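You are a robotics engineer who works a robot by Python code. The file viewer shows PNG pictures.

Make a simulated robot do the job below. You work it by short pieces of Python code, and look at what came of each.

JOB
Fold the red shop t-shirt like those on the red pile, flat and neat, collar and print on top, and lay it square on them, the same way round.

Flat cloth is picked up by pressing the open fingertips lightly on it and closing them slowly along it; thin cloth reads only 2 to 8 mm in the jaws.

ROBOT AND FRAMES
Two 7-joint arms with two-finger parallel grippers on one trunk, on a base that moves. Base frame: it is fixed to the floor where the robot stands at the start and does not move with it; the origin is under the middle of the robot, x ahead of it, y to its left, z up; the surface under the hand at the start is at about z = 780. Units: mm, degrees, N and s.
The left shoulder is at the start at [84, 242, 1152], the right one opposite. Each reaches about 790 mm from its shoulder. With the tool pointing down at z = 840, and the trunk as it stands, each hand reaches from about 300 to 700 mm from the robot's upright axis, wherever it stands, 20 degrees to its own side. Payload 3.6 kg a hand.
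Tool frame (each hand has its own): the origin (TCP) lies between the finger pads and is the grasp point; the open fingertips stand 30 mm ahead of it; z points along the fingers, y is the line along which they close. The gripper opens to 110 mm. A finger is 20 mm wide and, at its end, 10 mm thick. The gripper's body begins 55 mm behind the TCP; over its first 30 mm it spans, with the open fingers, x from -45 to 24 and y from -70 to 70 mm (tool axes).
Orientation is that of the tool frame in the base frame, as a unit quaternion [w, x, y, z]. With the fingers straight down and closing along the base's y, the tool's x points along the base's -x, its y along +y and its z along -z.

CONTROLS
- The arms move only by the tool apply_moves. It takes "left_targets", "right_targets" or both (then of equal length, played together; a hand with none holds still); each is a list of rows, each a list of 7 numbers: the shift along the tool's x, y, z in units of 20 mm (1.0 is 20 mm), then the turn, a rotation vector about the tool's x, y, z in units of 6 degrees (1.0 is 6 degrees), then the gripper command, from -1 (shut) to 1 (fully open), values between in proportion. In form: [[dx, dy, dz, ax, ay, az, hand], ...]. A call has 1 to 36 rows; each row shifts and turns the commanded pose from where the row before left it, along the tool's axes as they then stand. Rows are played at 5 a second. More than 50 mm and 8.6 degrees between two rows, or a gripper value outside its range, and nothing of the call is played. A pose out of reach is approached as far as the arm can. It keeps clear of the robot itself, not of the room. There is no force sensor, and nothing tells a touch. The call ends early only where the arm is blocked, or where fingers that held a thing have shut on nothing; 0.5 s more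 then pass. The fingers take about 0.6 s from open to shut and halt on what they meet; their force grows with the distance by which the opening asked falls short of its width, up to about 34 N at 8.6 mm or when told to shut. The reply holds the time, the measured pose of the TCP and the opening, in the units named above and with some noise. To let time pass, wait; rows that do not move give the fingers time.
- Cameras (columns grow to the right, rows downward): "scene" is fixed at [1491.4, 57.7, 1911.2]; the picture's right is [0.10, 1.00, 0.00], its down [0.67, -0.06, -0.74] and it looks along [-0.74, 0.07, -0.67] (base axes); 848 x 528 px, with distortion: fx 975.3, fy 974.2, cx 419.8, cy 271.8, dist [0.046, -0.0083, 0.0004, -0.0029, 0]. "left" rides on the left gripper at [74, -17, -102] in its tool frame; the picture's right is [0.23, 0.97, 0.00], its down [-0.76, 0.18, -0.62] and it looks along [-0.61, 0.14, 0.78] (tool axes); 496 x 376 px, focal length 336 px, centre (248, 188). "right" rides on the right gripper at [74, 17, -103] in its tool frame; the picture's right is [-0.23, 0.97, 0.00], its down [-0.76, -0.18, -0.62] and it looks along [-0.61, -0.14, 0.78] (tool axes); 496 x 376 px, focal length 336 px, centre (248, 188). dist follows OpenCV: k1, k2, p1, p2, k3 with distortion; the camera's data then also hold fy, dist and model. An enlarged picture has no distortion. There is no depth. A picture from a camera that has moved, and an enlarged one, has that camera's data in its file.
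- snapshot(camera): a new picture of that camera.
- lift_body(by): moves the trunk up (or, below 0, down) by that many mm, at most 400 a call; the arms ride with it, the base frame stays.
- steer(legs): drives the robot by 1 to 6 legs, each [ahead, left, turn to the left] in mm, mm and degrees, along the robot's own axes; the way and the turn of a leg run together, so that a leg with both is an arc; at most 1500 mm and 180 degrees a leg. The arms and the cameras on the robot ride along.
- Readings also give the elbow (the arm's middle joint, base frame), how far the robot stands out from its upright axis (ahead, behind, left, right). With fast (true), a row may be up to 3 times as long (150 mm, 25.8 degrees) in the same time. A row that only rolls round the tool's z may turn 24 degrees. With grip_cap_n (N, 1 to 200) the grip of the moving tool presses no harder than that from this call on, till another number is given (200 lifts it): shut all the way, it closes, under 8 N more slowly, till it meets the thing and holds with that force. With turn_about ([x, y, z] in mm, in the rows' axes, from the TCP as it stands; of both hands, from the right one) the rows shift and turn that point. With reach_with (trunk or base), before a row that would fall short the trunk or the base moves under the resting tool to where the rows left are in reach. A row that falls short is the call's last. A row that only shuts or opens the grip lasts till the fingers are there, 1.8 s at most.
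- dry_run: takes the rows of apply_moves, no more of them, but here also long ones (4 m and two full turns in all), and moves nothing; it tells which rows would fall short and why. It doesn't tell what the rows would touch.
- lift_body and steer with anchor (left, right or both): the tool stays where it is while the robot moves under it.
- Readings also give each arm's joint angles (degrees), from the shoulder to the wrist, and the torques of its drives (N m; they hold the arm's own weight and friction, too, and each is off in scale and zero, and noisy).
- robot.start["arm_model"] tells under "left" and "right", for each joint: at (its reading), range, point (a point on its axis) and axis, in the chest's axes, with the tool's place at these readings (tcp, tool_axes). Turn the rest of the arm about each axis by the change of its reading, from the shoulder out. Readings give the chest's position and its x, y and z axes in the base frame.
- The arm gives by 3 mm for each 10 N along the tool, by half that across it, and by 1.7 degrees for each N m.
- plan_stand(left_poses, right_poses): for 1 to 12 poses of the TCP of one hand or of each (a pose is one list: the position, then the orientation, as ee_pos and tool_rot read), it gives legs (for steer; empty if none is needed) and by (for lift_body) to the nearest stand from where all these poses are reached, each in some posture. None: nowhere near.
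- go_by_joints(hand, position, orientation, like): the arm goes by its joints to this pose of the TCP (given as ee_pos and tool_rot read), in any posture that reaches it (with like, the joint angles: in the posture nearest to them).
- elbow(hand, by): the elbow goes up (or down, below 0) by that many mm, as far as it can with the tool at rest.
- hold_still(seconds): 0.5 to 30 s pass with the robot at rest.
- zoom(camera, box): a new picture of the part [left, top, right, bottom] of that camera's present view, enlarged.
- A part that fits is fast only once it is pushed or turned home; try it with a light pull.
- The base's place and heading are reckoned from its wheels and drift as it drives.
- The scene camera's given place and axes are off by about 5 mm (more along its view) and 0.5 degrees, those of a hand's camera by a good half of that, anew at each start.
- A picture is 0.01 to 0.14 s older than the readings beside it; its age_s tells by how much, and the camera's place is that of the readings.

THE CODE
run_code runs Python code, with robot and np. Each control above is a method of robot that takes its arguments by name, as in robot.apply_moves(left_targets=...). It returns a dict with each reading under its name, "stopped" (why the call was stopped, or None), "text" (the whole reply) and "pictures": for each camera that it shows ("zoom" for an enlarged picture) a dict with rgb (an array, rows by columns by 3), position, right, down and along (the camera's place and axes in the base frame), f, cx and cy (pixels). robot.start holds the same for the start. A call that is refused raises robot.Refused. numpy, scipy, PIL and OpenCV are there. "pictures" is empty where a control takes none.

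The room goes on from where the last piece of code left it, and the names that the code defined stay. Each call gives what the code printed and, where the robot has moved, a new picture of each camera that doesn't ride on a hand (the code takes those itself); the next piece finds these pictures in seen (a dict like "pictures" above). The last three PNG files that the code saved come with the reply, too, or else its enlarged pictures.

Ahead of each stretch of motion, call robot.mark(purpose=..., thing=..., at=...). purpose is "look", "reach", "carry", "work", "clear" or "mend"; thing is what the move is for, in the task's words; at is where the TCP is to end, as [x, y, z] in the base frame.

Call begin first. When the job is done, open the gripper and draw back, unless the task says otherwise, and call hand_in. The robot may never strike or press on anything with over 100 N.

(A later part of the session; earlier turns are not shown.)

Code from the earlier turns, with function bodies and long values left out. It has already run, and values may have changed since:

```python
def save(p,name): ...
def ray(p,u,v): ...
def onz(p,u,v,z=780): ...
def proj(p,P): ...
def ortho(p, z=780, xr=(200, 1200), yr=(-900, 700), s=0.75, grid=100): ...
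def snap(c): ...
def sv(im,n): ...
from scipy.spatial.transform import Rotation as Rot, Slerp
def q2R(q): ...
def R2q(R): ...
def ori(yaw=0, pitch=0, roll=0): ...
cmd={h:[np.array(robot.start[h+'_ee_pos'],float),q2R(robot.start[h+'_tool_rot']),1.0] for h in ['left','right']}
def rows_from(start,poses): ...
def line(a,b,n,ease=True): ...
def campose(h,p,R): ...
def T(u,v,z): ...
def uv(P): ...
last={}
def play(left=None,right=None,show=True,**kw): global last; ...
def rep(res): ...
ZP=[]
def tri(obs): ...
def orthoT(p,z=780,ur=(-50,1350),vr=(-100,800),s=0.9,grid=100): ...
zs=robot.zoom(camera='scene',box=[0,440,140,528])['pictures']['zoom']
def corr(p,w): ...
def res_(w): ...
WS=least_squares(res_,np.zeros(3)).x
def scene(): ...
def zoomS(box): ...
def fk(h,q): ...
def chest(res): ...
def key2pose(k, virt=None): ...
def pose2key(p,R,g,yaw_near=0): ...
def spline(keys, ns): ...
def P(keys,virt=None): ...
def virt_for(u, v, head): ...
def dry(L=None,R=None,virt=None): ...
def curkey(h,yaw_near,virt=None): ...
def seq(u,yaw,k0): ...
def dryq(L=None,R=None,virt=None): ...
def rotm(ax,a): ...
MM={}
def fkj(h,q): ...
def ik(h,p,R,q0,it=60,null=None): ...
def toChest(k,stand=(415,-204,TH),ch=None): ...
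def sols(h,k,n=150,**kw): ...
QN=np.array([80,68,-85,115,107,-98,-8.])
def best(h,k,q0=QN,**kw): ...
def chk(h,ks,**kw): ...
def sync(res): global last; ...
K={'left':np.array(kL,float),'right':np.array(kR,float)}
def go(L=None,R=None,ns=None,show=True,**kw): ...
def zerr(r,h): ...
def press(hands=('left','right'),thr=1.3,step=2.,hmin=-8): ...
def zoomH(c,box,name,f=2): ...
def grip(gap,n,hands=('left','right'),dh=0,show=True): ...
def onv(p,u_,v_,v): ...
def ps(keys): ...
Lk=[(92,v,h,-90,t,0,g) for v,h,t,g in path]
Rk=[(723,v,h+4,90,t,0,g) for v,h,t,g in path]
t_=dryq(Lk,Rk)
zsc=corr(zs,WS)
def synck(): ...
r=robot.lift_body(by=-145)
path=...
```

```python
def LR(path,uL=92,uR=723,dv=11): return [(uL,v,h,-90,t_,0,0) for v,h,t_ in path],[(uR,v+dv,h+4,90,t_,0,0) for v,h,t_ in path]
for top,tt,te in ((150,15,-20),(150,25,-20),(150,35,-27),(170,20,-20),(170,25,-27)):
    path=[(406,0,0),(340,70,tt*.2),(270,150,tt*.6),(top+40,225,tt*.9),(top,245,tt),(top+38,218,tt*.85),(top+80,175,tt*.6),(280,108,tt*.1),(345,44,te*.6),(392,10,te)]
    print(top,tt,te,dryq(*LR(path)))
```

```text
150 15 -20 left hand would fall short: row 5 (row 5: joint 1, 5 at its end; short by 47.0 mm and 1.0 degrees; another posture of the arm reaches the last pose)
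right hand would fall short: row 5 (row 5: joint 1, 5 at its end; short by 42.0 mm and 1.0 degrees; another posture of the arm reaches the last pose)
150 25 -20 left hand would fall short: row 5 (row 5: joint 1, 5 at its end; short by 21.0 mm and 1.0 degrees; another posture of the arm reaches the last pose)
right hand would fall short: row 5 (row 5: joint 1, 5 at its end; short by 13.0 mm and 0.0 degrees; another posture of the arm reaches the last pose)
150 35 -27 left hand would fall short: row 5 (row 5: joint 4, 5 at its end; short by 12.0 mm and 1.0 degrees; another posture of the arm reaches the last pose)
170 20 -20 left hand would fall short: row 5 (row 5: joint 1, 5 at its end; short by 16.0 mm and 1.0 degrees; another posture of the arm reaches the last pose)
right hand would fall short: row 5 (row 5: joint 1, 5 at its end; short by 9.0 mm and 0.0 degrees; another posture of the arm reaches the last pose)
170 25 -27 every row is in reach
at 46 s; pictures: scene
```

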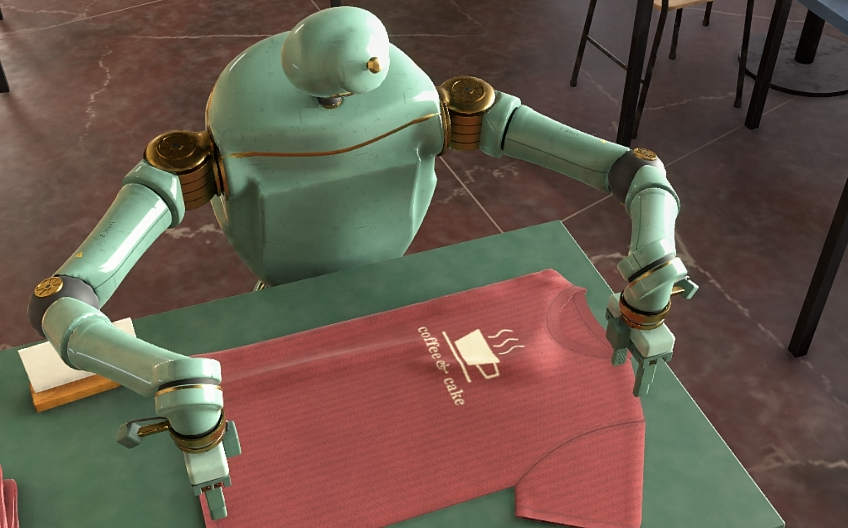

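```python
def chm(dz):
    pit=10.24-0.0696*dz
    return (np.array([358*np.sin(np.radians(pit)),0,1155+dz]),Rot.from_euler('y',pit,degrees=True).as_matrix())
def margin(h,k,q0=None,**kw):
    # best joint margin over the elbow swivel, in the present wrist branch
    p,R,c,CR=toChest(k,**kw); rg=MM[h][5]; mid=rg.mean(1);half=(rg[:,1]-rg[:,0])/2
    def null(q):
        lo=q-rg[:,0];hi=rg[:,1]-q
        return 6*(np.exp(-np.clip(lo,-10,200)/15)-np.exp(-np.clip(hi,-10,200)/15))
    q,e,ps_=ik(h,p,R,QN if q0 is None else q0,it=70,null=null)
    mg=min((q-rg[:,0]).min(),(rg[:,1]-q).min())
    return (round(mg) if e<1 else -99),q.round(),(c+CR@ps_[3]).round()
st=lambda back:(419,-222-back,14.6)
print(uv([-18,.3,0]))
for dz,back in ((-146,0),(-146,25),(-146,45),(-110,0),(-110,20),(-80,0)):
    print('dz',dz,'back',back)
    print('  top',[(t,l,margin('left',(92,135,255,-90,t,l,0),stand=st(back),ch=chm(dz))[0]) for t,l in ((25,0),(35,0),(45,0),(35,-12),(45,-12))])
    print('  end',[(t,margin('left',(92,384,10,-90,t,0,0),stand=st(back),ch=chm(dz))[1][3],margin('right',(723,395,14,90,t,0,0),stand=st(back),ch=chm(dz))[1][3]) for t in (-15,-21,-27)])
```

```text
[ 410.07546295 -221.57618258    0.        ]
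dz -146 back 0
  top [(25, 0, -15), (35, 0, -7), (45, 0, -6), (35, -12, 4), (45, -12, -1)]
  end [(-15, np.float64(69.0), np.float64(67.0)), (-21, np.float64(59.0), np.float64(57.0)), (-27, np.float64(48.0), np.float64(46.0))]
dz -146 back 25
  top [(25, 0, -8), (35, 0, 0), (45, 0, -4), (35, -12, 7), (45, -12, 0)]
  end [(-15, np.float64(58.0), np.float64(56.0)), (-21, np.float64(46.0), np.float64(43.0)), (-27, np.float64(28.0), np.float64(21.0))]
dz -146 back 45
  top [(25, 0, -3), (35, 0, 5), (45, 0, -2), (35, -12, 8), (45, -12, 2)]
  end [(-15, np.float64(47.0), np.float64(44.0)), (-21, np.float64(30.0), np.float64(24.0)), (-27, np.float64(11.0), np.float64(11.0))]
dz -110 back 0
  top [(25, 0, -3), (35, 0, -4), (45, 0, -11), (35, -12, 0), (45, -12, -6)]
  end [(-15, np.float64(62.0), np.float64(60.0)), (-21, np.float64(51.0), np.float64(49.0)), (-27, np.float64(36.0), np.float64(33.0))]
dz -110 back 20
  top [(25, 0, 2), (35, 0, -2), (45, 0, -9), (35, -12, 2), (45, -12, -4)]
  end [(-15, np.float64(52.0), np.float64(50.0)), (-21, np.float64(38.0), np.float64(35.0)), (-27, np.float64(11.0), np.float64(10.0))]
dz -80 back 0
  top [(25, 0, -1), (35, 0, -8), (45, 0, -14), (35, -12, -3), (45, -12, -9)]
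  end [(-15, np.float64(55.0), np.float64(53.0)), (-21, np.float64(41.0), np.float64(39.0)), (-27, np.float64(11.0), np.float64(11.0))]
at 46 s; pictures: none, as the robot has not moved
```

```python
def LR2(path,uL=92,uR=723,dv=11): return [(uL,v,h,-90,t_,-l,0) for v,h,t_,l in path],[(uR,v+dv,h+4,90,t_,l,0) for v,h,t_,l in path]
for top,tt,ll in ((135,33,12),(140,32,10),(140,30,14),(145,30,10)):
    up=[(378,0,0,0),(325,72,tt*.15,0),(265,142,tt*.45,ll*.3),(200,210,tt*.8,ll*.7),(top,256,tt,ll)]
    dn=[(top+6,238,tt*.95,ll*.9),(172,228,tt*.8,ll*.7),(215,190,tt*.5,ll*.4),(292,104,-3,0),(352,42,-19,0),(392,9,-27,0)]
    print(top,tt,ll,dryq(*LR2(up+dn)))
```

```text
135 33 12 every row is in reach
140 32 10 every row is in reach
140 30 14 right hand would fall short: row 5 (row 5: joint 5 at its end; short by 10.0 mm and 1.0 degrees; another posture of the arm reaches the last pose)
145 30 10 left hand would fall short: row 5 (row 5: joint 5 at its end; short by 17.0 mm and 1.0 degrees; another posture of the arm reaches the last pose)
right hand would fall short: row 5 (row 5: joint 5 at its end; short by 8.0 mm and 1.0 degrees; another posture of the arm reaches the last pose)
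at 46 s; pictures: scene
```

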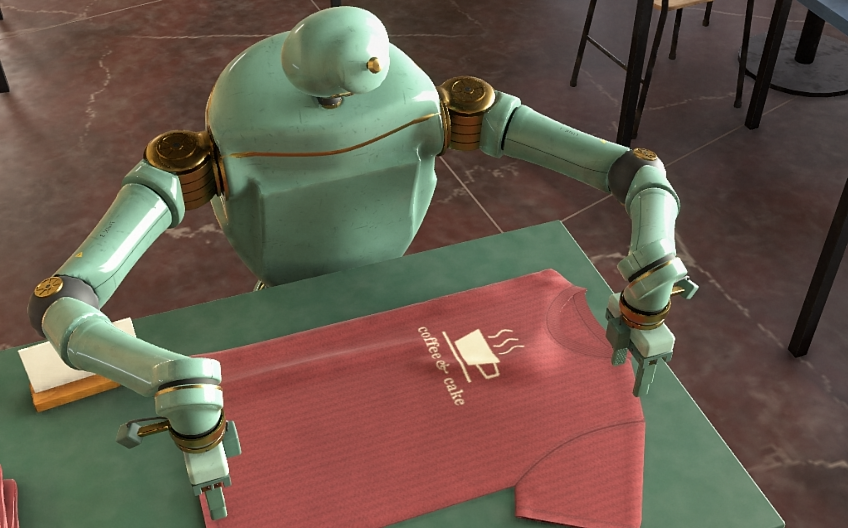

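```python
print(uv(last['left_elbow']),uv(last['right_elbow']))
robot.mark(purpose='reach',thing='red t-shirt, far fold line',at=key2pose((718,414,4,90,0,0,56))[0].tolist())
r=go([(95,403,4,-90,0,0,56)],[(718,414,8,90,0,0,56)],[4])
e0={h:zerr(r,h) for h in K}
r=press(thr=2.4,step=2.5); rep(r)
print(uv(last['left_elbow']),uv(last['right_elbow']))
z=zoomH('right',[100,20,400,220],'R.png');z=zoomH('left',[100,20,400,220],'L.png')
```

```text
[-33.65900269 157.03086174 975.2       ] [857.05811541 161.06019624 979.1       ]
left pos [510.7 457.5 813.4] uv [ 95.4 402.6 813.4] err [-0.3 -0.5 -0.6] 0.1 gap 55.8 J [97.7, 47.2, -70.0, 83.7, 123.0, -123.4, -13.1]
right pos [ 673.9 -142.9  818.2] uv [717.5 414.6 818.2] err [0.5 0.6 0.2] 0.4 gap 55.6 J [99.5, 44.8, -71.5, 81.0, 123.2, -123.5, -12.5]
clock 47.7 base [-17.9, 0.3, 14.6] chest [104.7, 28.7, 1009.0] [0.9083, 0.2312, -0.3485]
left 1.5 1.4 [16.95, 0.66, 6.06, 0.35] | right 5.5 1.9 [9.99, 1.0, 3.38, 2.13] | 48.1
left -1.0 3.7 [13.07, 0.49, 4.26, 0.13] | right 3.0 4.1 [7.48, 1.06, 1.8, 1.43] | 48.7
left pos [510.7 457.5 812.7] uv [ 95.4 402.6 812.7] err [-0.3 -0.5  3.7] 0.3 gap 55.8 J [97.4, 46.9, -69.8, 83.2, 122.7, -123.2, -13.5]
right pos [ 673.4 -143.   817.1] uv [717.5 414.1 817.1] err [-0.   0.5  4.1] 0.8 gap 55.6 J [99.1, 44.8, -71.3, 81.2, 122.3, -122.9, -12.8]
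clock 48.7 base [-17.9, 0.3, 14.6] chest [103.0, 28.2, 1009.7] [0.909, 0.2315, -0.3466]
[-39.51177234 150.14935846 959.9       ] [854.12413786 161.69405408 965.1       ]
at 49 s; pictures: scene, R.png, L.png
```

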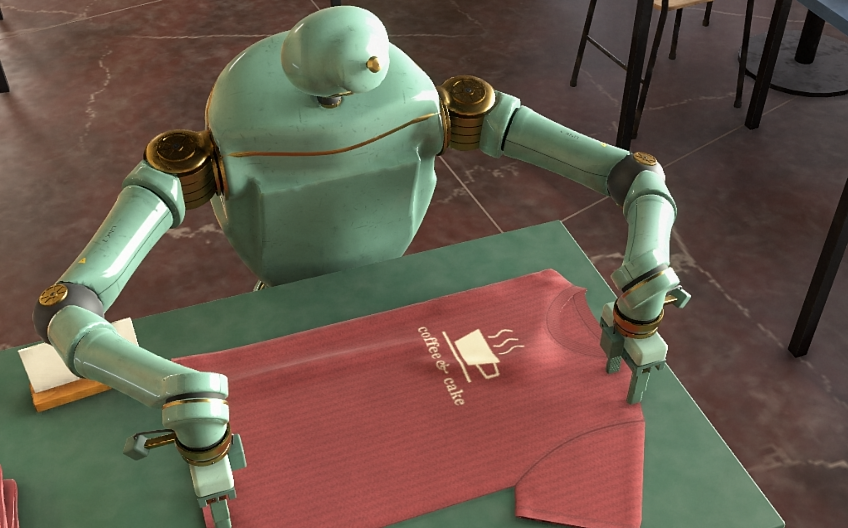

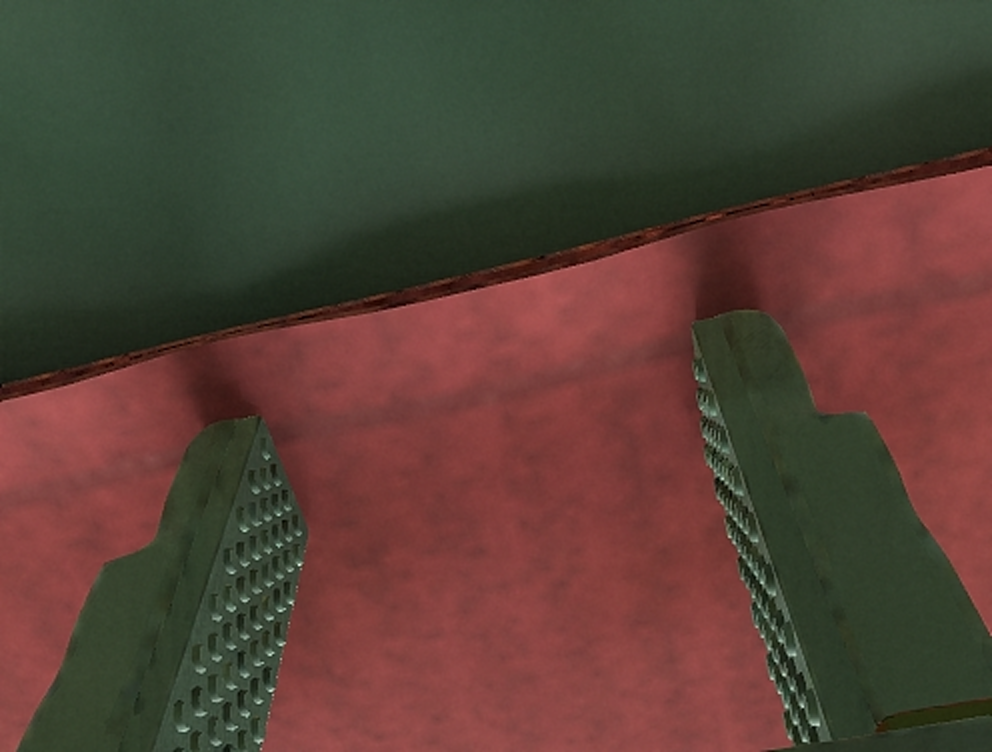

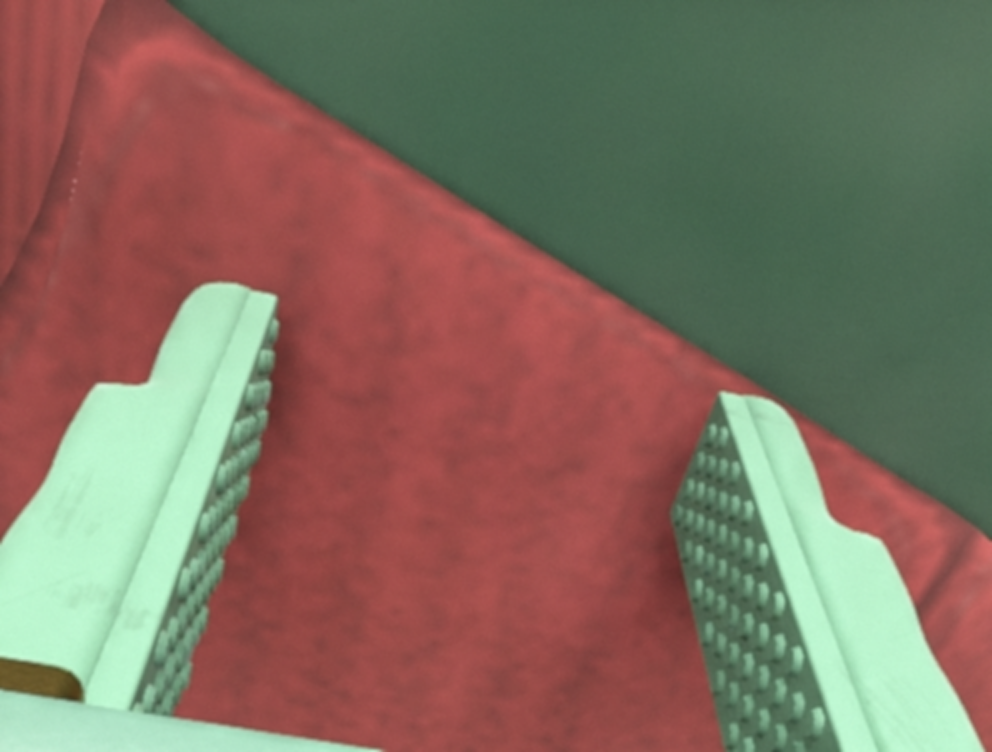

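```python
robot.mark(purpose='work',thing='red t-shirt, pinch the far fold line',at=key2pose((718,390,4,90,0,0,0))[0].tolist())
a={}
for h in K:
    k0=K[h].copy(); ks=[]
    for i in range(1,13):
        k=k0.copy(); g=56-(56-2)*i/12; k[6]=g; k[1]-=(56-max(g,6))/2; k[2]+=0.5*min(i,2)/2; ks.append(k)
    k=ks[-1].copy();k[6]=0;ks+= [k]
    a[h]=P(ks);K[h]=k
r=play(**a)
z=zoomH('right',[100,20,400,220],'R.png');z=zoomH('left',[100,20,400,220],'L.png')
def simarm(h,keys,res,obst):
    c,CR=chest(res); q=np.array(res[h+'_joint angles']); out=[]
    for k in keys:
        p,R,g=key2pose(k); q,e,ps_=ik(h,CR.T@(p-c),CR.T@R.as_matrix(),q)
        W=ps_@CR.T+c; t=np.linspace(0,1,20)[:,None]
        seg=np.vstack([W[1]*(1-t)+W[3]*t,W[3]*(1-t)+W[5]*t])
        d=np.linalg.norm(seg[:,None]-obst[None],axis=2).min()
        out.append((np.round(k[1:3]).tolist(),uv(W[3]).round().tolist(),round(d),q.round().tolist()))
    return out
card=np.array([T(779+160*t,120+15*t,890) for t in np.linspace(0,1,17)])
top,tt,ll=136,34,12
up=[(325,72,tt*.15,0),(265,142,tt*.45,ll*.3),(200,210,tt*.8,ll*.7),(top,256,tt,ll)]
dn=[(top+6,238,tt*.95,ll*.9),(172,228,tt*.8,ll*.7),(215,190,tt*.5,ll*.4),(292,104,-3,0),(352,42,-19,0),(392,9,-27,0)]
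for o in simarm('right',spline([K['right']]+LR2(up+dn)[1],[3]*10),r,card)[::2]: print(o)
```

```text
left pos [487.8 452.2 812.6] uv [ 95.  379.1 812.6] err [1.  0.3 3.1] 0.6 gap 3.8 J [96.8, 51.2, -70.3, 91.1, 123.7, -122.5, -9.9]
right pos [ 650.3 -148.8  817.1] uv [717.5 390.3 817.1] err [1.1 0.8 3.6] 0.4 gap 6.7 J [98.7, 48.9, -71.9, 88.8, 124.1, -122.6, -9.5]
clock 60.9 base [-17.9, 0.3, 14.6] chest [103.8, 28.6, 1009.2] [0.9086, 0.2313, -0.3478]
([386.0, 8.0], [873.0, 144.0, 967.0], 78, [99.0, 50.0, -72.0, 89.0, 125.0, -123.0, -9.0])
([360.0, 44.0], [892.0, 125.0, 985.0], 95, [103.0, 55.0, -72.0, 98.0, 130.0, -125.0, -4.0])
([319.0, 97.0], [918.0, 92.0, 1009.0], 126, [109.0, 63.0, -71.0, 112.0, 136.0, -127.0, 4.0])
([274.0, 149.0], [942.0, 45.0, 1024.0], 161, [115.0, 72.0, -66.0, 124.0, 140.0, -124.0, 6.0])
([225.0, 201.0], [958.0, -6.0, 1031.0], 201, [121.0, 81.0, -59.0, 133.0, 146.0, -121.0, 6.0])
([169.0, 245.0], [965.0, -52.0, 1030.0], 224, [130.0, 88.0, -52.0, 138.0, 158.0, -122.0, 7.0])
([148.0, 258.0], [966.0, -67.0, 1028.0], 229, [133.0, 91.0, -49.0, 139.0, 164.0, -123.0, 7.0])
([153.0, 242.0], [966.0, -67.0, 1026.0], 229, [131.0, 91.0, -51.0, 141.0, 161.0, -122.0, 7.0])
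([173.0, 235.0], [964.0, -40.0, 1033.0], 221, [129.0, 86.0, -53.0, 138.0, 159.0, -125.0, 10.0])
([201.0, 218.0], [957.0, -5.0, 1038.0], 205, [126.0, 80.0, -57.0, 133.0, 157.0, -129.0, 14.0])
([241.0, 179.0], [943.0, 39.0, 1036.0], 175, [120.0, 72.0, -65.0, 125.0, 154.0, -134.0, 15.0])
([300.0, 111.0], [908.0, 105.0, 1021.0], 134, [114.0, 59.0, -74.0, 106.0, 153.0, -140.0, 13.0])
([347.0, 61.0], [863.0, 156.0, 1006.0], 116, [110.0, 47.0, -80.0, 82.0, 156.0, -146.0, 6.0])
([383.0, 28.0], [809.0, 194.0, 996.0], 108, [108.0, 35.0, -84.0, 58.0, 160.0, -153.0, -0.0])
([401.0, 14.0], [768.0, 214.0, 990.0], 113, [107.0, 27.0, -85.0, 41.0, 161.0, -157.0, -5.0])
at 61 s; pictures: scene, R.png, L.png
```

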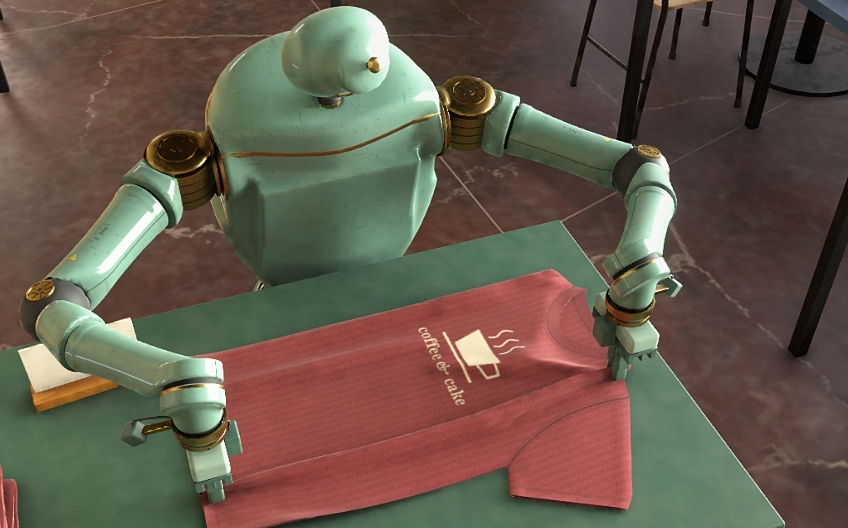

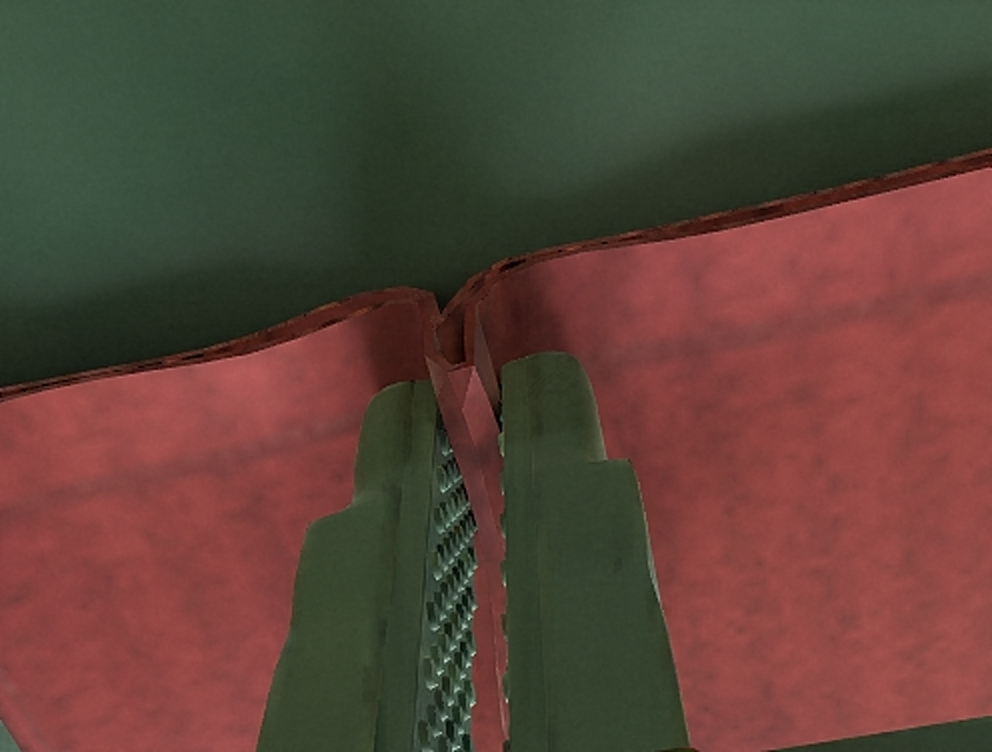

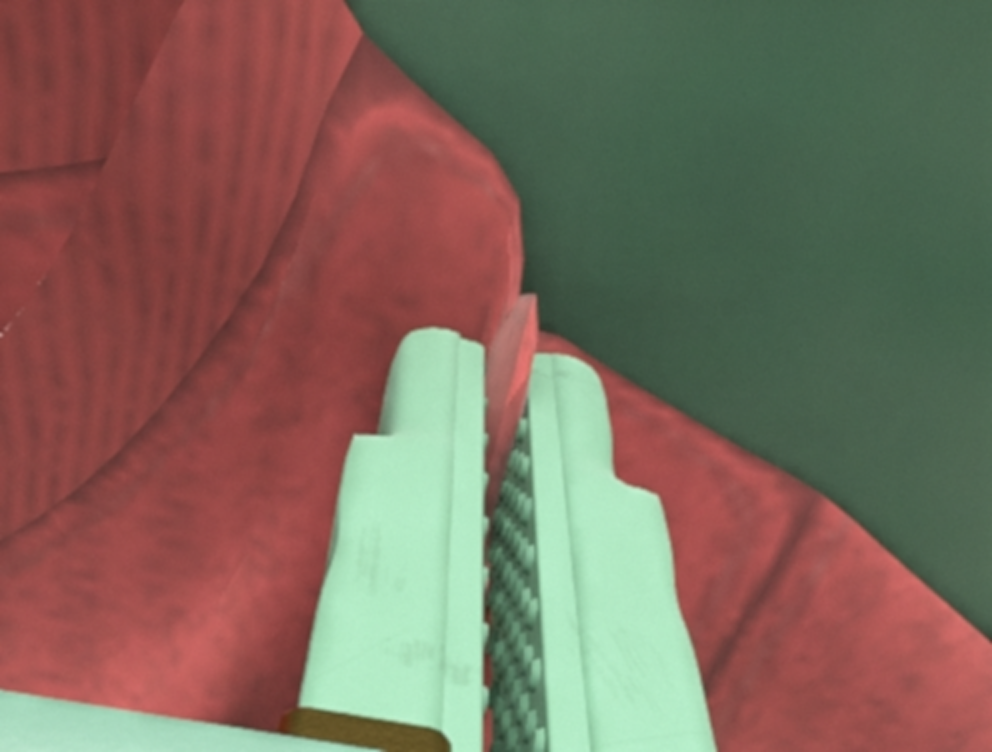

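```python
Lk,Rk=LR2(up,uL=92,uR=721)
t_=dryq(Lk+LR2(dn,uR=721)[0],Rk+LR2(dn,uR=721)[1]);print(t_)
if 'every row' in t_:
    robot.mark(purpose='work',thing='red t-shirt, fold the far side under',at=key2pose(Rk[-1])[0].tolist())
    r=go(Lk,Rk,[5,4,4,6]); print(uv(r['right_elbow']))
    save(snap('left'),'L.png');save(snap('right'),'R.png')
```

```text
every row is in reach
left pos [ 233.5  395.9 1058. ] uv [  87.7  118.7 1058. ] err [-0.4 -2.1 -2.3] 0.5 gap 3.8 J [120.4, 95.7, -36.2, 140.4, 164.0, -120.1, 2.3]
right pos [ 400.7 -219.7 1061.9] uv [ 725.4  130.9 1061.9] err [-0.1  1.8 -2.4] 0.4 gap 3.4 J [132.3, 89.8, -47.6, 139.9, 164.0, -123.7, 9.0]
clock 65.2 base [-17.9, 0.3, 14.6] chest [104.4, 28.5, 1009.6] [0.9084, 0.2313, -0.3482]
[ 965.78071391  -62.46048865 1029.7       ]
at 65 s; pictures: scene, L.png, R.png
```

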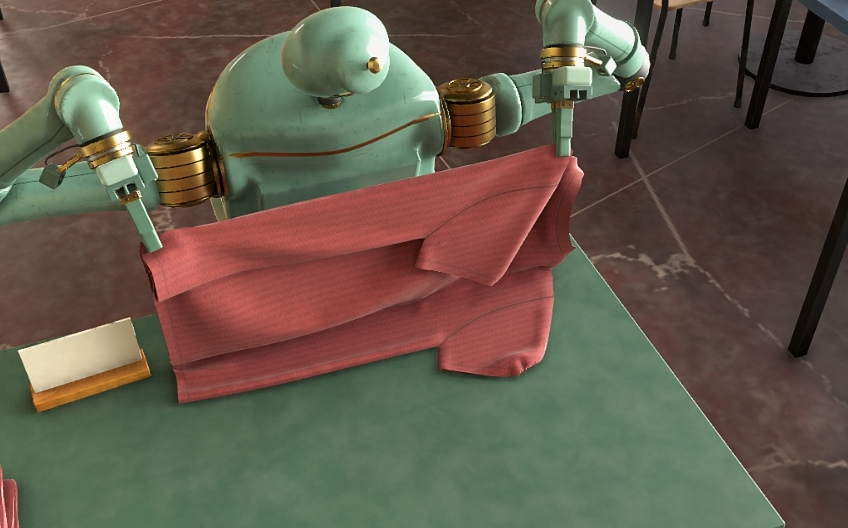

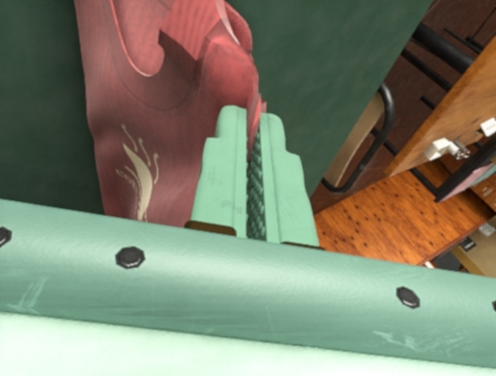

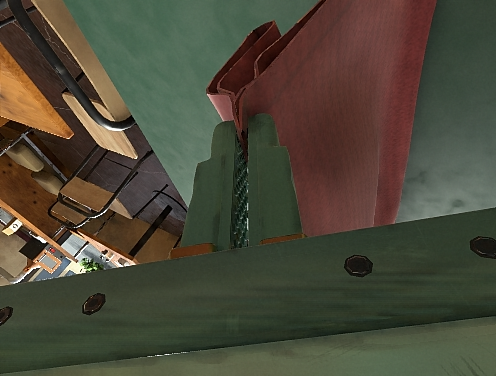

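```python
z=zoomS([390,130,630,390]);save(z,'z0.png')
z1=zoomS([100,210,400,420]);save(z1,'z1.png')
S=scene()
sv(orthoT(S,z=784,ur=(-50,850),vr=(0,420),s=1.4,grid=50),'oS.png')
for v in (140,160,180): print(v,[onv(S,*q,v).round() for q in [(495,286),(418,268),(423,239),(300,262),(158,301),(350,196)]])
```

```text
140 [array([192., 140.,  12.]), array([331., 140.,  94.]), array([323., 140., 152.]), array([521., 140., 161.]), array([735., 140., 147.]), array([437., 140., 265.])]
160 [array([202., 160.,  32.]), array([338., 160., 112.]), array([330., 160., 170.]), array([525., 160., 179.]), array([735., 160., 165.]), array([442., 160., 281.])]
180 [array([211., 180.,  52.]), array([345., 180., 131.]), array([337., 180., 187.]), array([528., 180., 196.]), array([735., 180., 183.]), array([447., 180., 296.])]
at 69 s; pictures: z0.png, z1.png, oS.png
```

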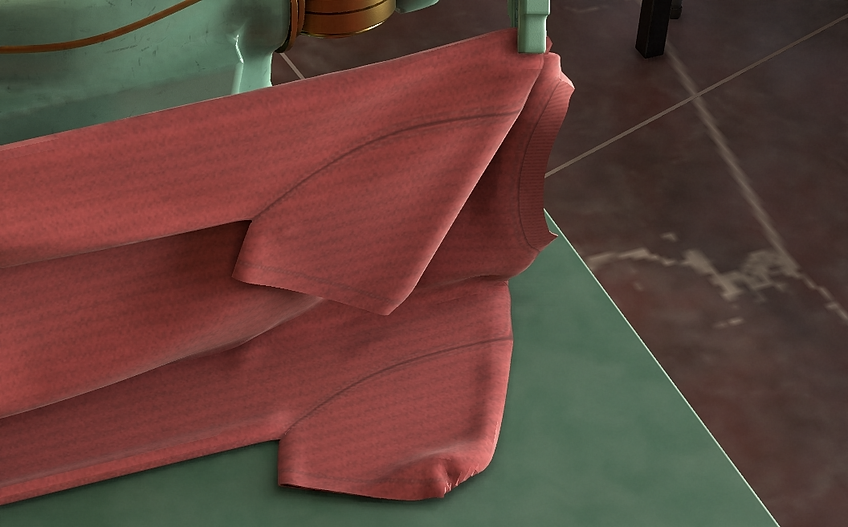

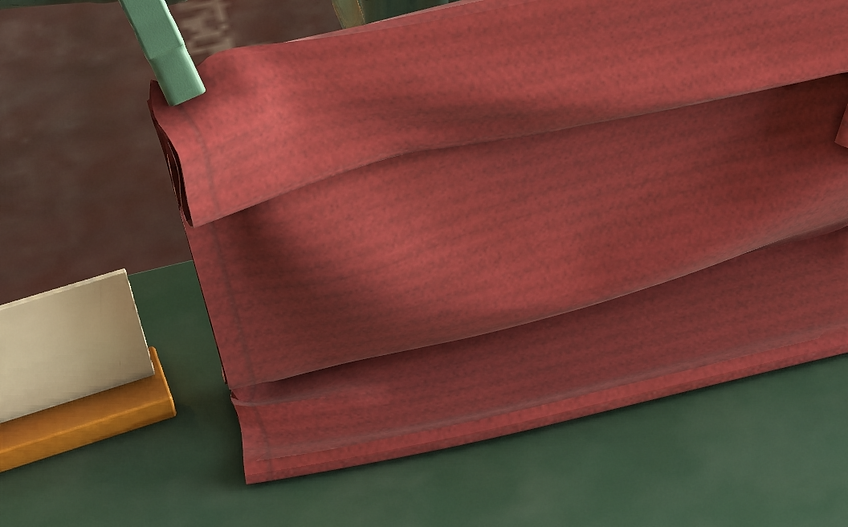

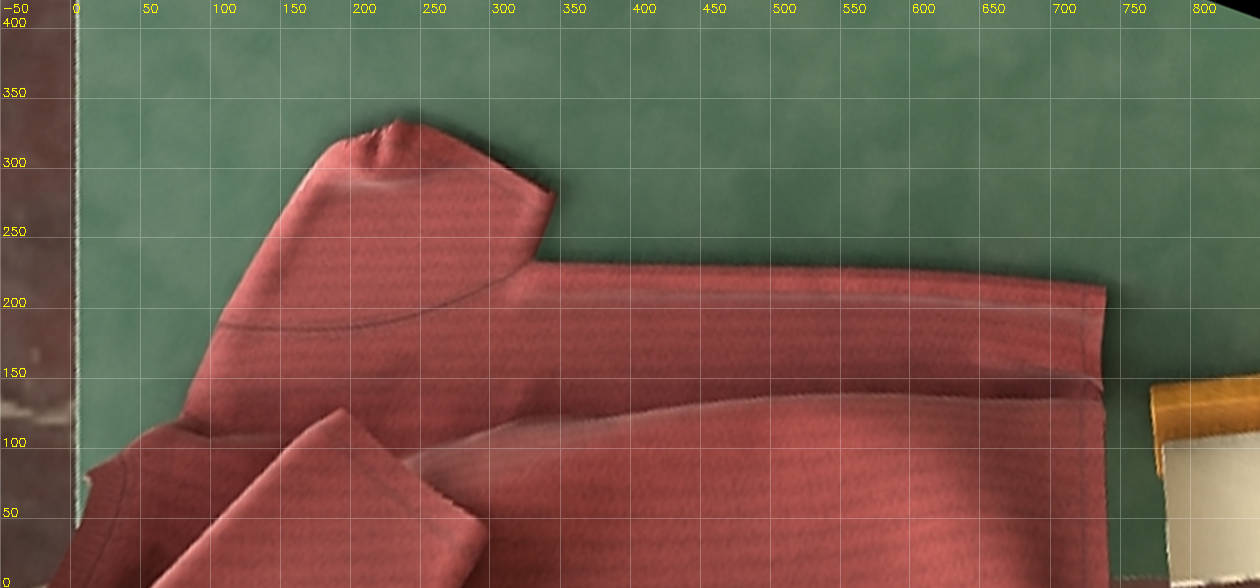

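```python
dn=[(140,238,33,11.5),(152,230,30,10),(186,221,24,7),(218,192,16,4),(290,104,-3,0),(348,42,-19,0),(385,9,-27,0)]
Lk,Rk=LR2(dn,uL=92,uR=721)
t_=dryq(Lk,Rk);print(t_)
if 'every row' in t_:
    r=go(Lk,Rk,[4,2,3,3,5,4,6]); print(uv(r['right_elbow']))
    save(snap('left'),'L.png');save(snap('right'),'R.png')
    sv(orthoT(scene(),z=788,ur=(-50,850),vr=(50,520),s=1.4,grid=50),'oS.png')
```

```text
every row is in reach
left pos [505.7 459.1 814.7] uv [ 92.7 398.1 814.7] err [-0.3 -0.8 -1. ] 0.5 gap 4.0 J [109.7, 32.0, -93.2, 50.6, 159.8, -146.7, -10.6]
right pos [ 669.9 -146.6  819.8] uv [720.1 409.8 819.8] err [-0.   0.9  0.1] 0.5 gap 3.4 J [110.5, 28.5, -94.1, 45.4, 161.3, -148.0, -11.0]
clock 77.8 base [-17.9, 0.3, 14.6] chest [103.9, 28.6, 1010.4] [0.9089, 0.2314, -0.3469]
[ 776.73748217  211.13619725 1003.2       ]
at 78 s; pictures: scene, L.png, R.png, oS.png
```

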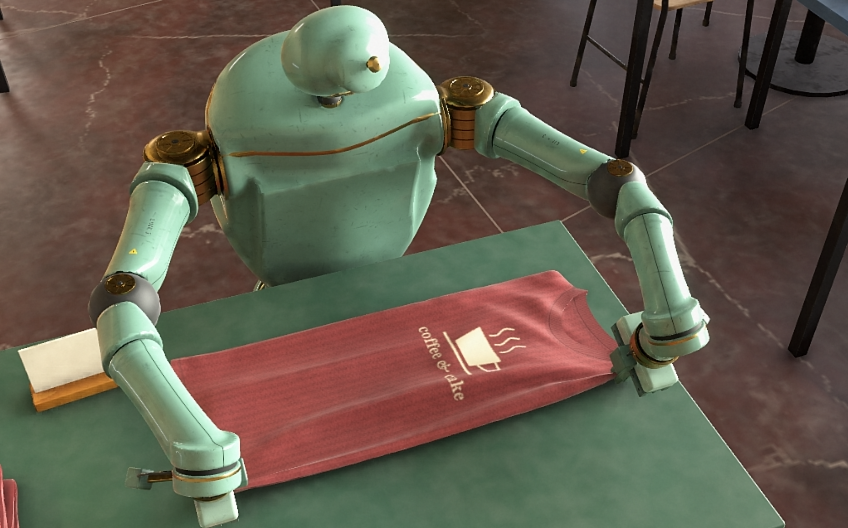

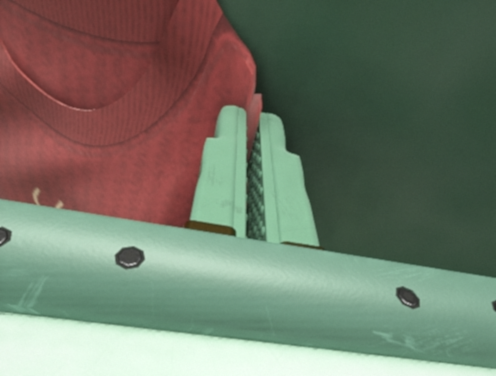

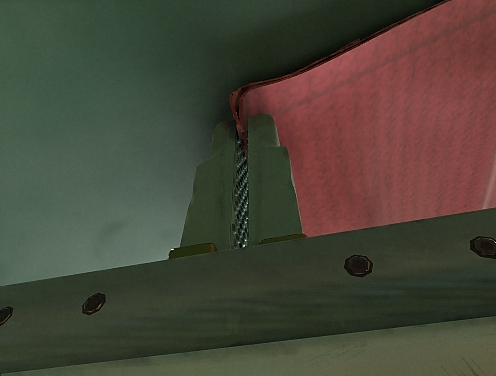

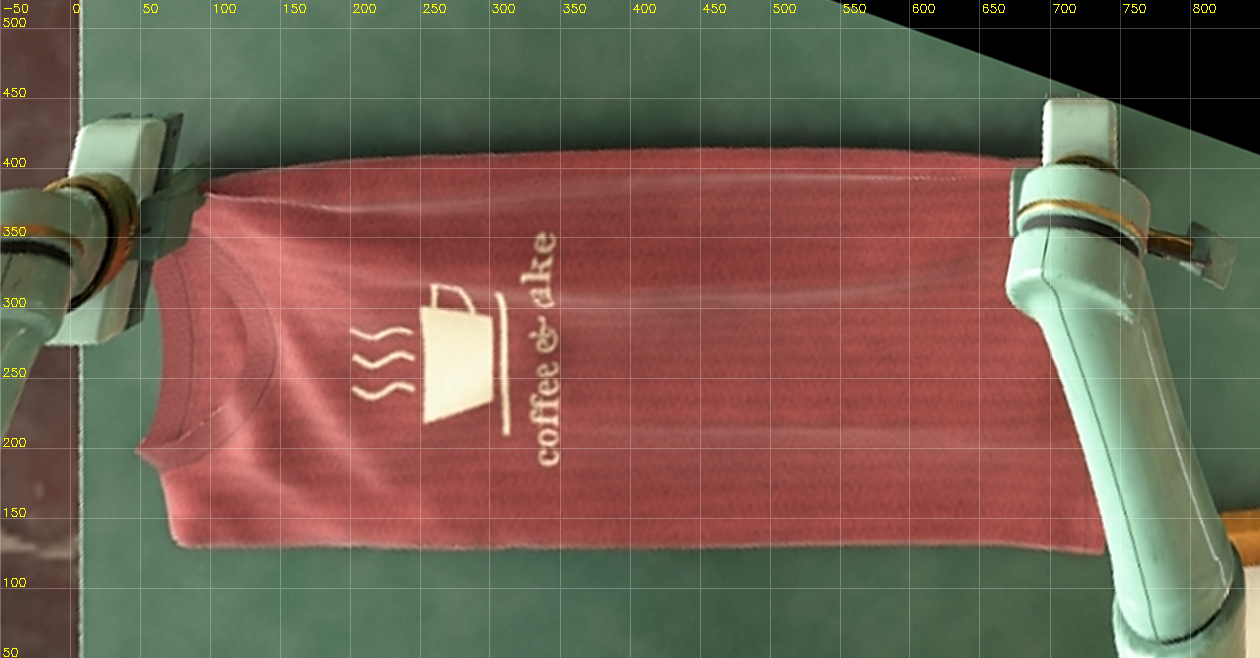

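```python
z=zoomS([380,260,640,450]);save(z,'z0.png')
z=zoomS([200,330,460,510]);save(z,'z1.png')
z=zoomH('right',[200,0,496,200],'R.png')
```

```text
at 78 s; pictures: z0.png, z1.png, R.png
```

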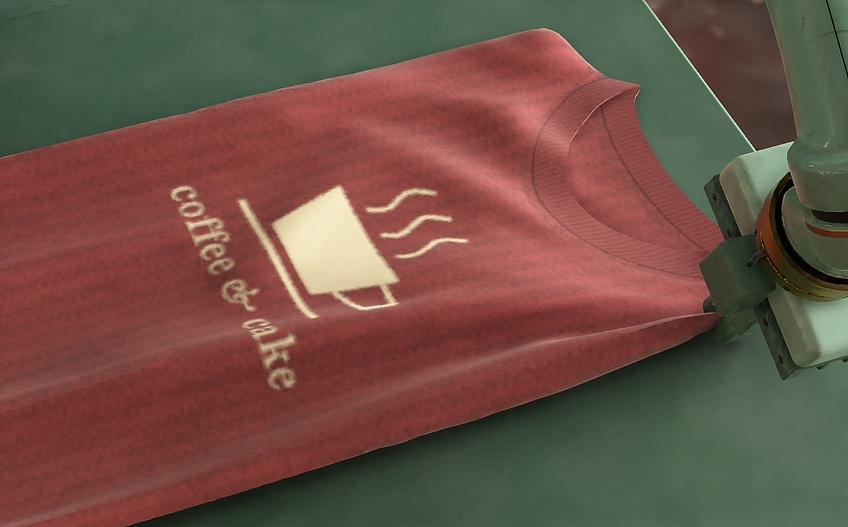

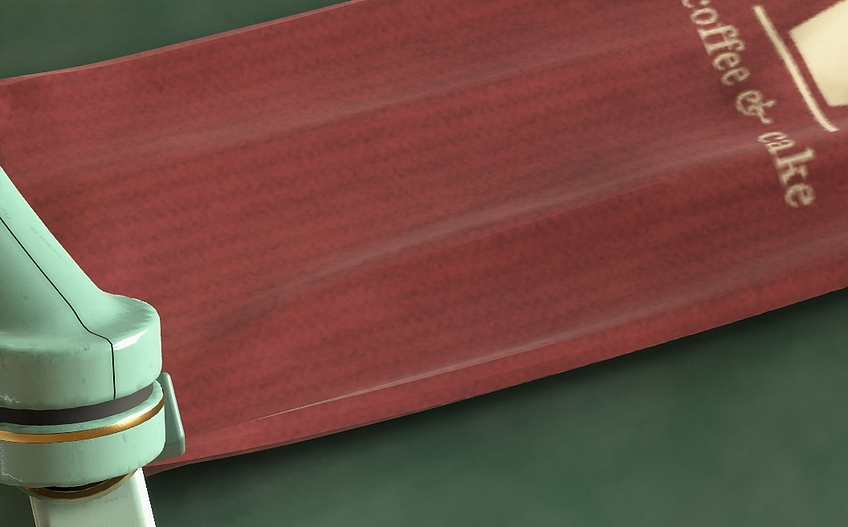

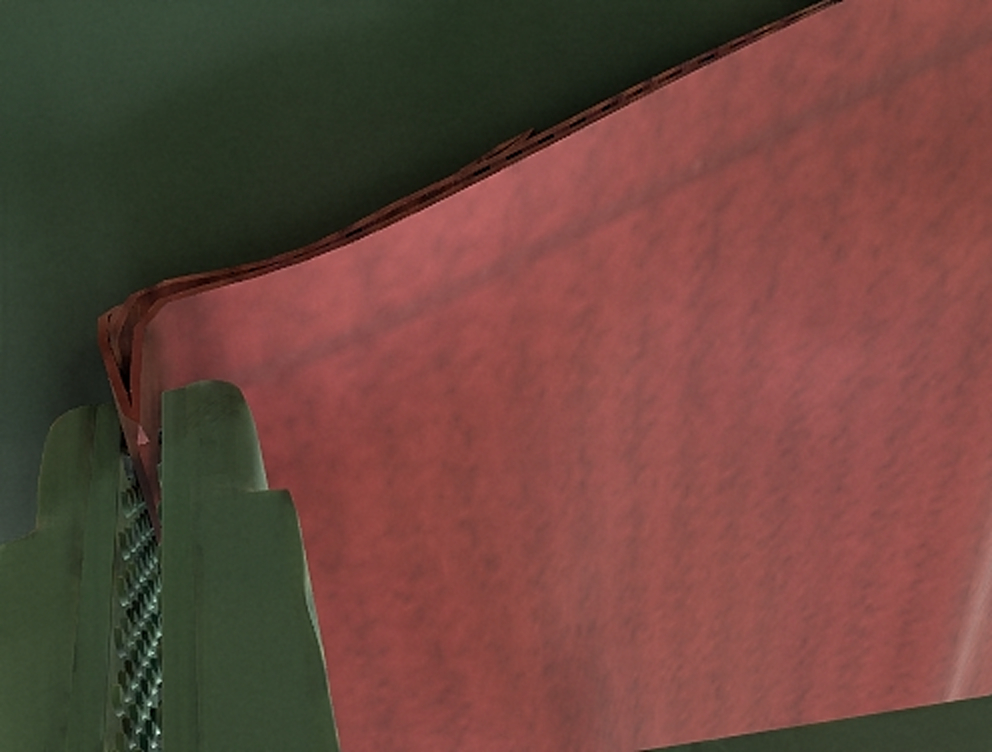

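```python
Lk,Rk=LR2([(396,9,-27,0)],uL=92,uR=721)
t_=dryq(Lk,Rk);print(t_)
if 'every row' in t_:
    r=go(Lk,Rk,[4])
    sv(orthoT(scene(),z=788,ur=(-50,850),vr=(50,520),s=1.4,grid=50),'oS.png')
    z=zoomS([300,260,640,480]);save(z,'z0.png')
```

```text
every row is in reach
left pos [515.9 461.9 814.8] uv [ 92.4 408.7 814.8] err [-0.8 -0.7 -0.9] 0.5 gap 4.0 J [109.5, 28.7, -92.9, 44.1, 159.6, -148.3, -12.8]
right pos [ 680.6 -144.6  819.8] uv [720.8 420.7 819.8] err [0.  0.2 0.1] 0.4 gap 3.4 J [110.1, 24.7, -93.7, 37.6, 160.9, -149.8, -13.8]
clock 79.3 base [-17.9, 0.3, 14.6] chest [104.0, 28.5, 1010.4] [0.9089, 0.2314, -0.3469]
at 79 s; pictures: scene, oS.png, z0.png
```

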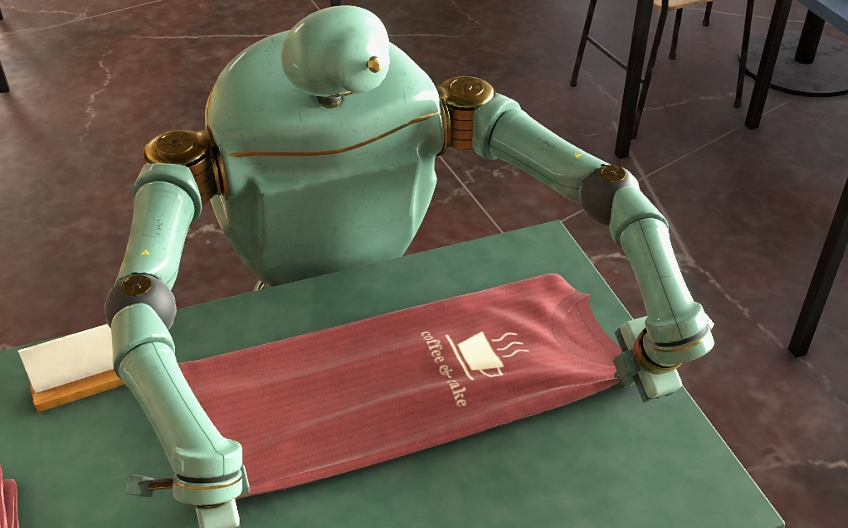

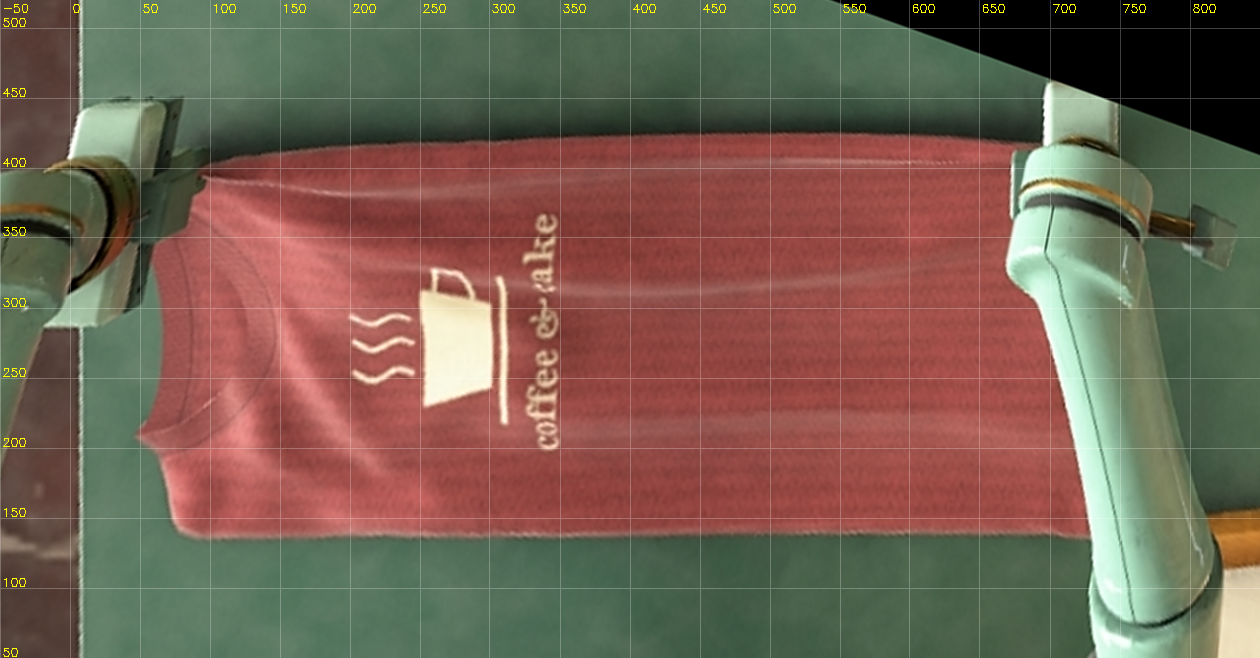

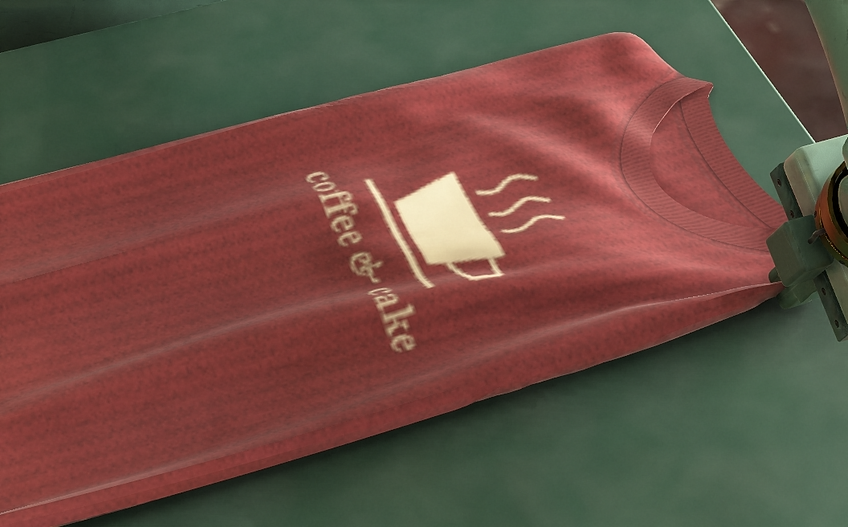

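```python
for turn in (15,25,35,45):
  for ru in (410,470):
    s=(ru,-222,14.6+turn); out=[]
    for (u,h,dz) in ((411,0,-146),(240,200,-146),(240,390,44)):
        a=margin('left',(u,160,h,0,0,0,0),stand=s,ch=chm(dz)); b=margin('right',(u,397,h,180,0,0,0),stand=s,ch=chm(dz),q0=np.array([90,40,-80,80,120,-110,-70.]))
        out.append((a[0],int(a[1][3]),b[0],int(b[1][3])))
    print(turn,ru,out)
Lp=[(1007,640,370,-90,70,0,0),(1007,290,60,-90,45,0,0),(1007,400,410,-90,25,0,0)]
Rp=[(1243,640,370,90,70,0,0),(1243,290,60,90,45,0,0),(1243,400,410,90,25,0,0)]
r=robot.plan_stand(left_poses=ps(Lp),right_poses=ps(Rp)); print(r['text'])
print(last['stands out'])
```

```text
15 410 [(16, 105, 40, 92), (1, 113, 16, 37), (5, 98, -99, 8)]
15 470 [(27, 114, 41, 83), (0, 116, -99, 17), (5, 100, -99, -1)]
25 410 [(4, 94, 39, 104), (4, 102, 9, 63), (6, 87, -99, 16)]
25 470 [(15, 103, 39, 97), (3, 105, 14, 42), (6, 89, -99, 23)]
35 410 [(-8, 81, 31, 113), (5, 90, 7, 79), (8, 75, 14, 47)]
35 470 [(2, 91, 36, 108), (5, 93, 9, 65), (8, 76, -99, 13)]
45 410 [(-21, 68, 24, 120), (7, 77, 5, 90), (5, 61, 10, 66)]
45 470 [(-10, 79, 28, 116), (6, 80, 7, 80), (9, 62, 13, 50)]
legs: [[75.0, -525.0, 0.0], [0.0, 0.0, -15.0]]
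by: 100.0
[780.0, 300.0, 430.0, 410.0]
at 79 s; pictures: scene
```

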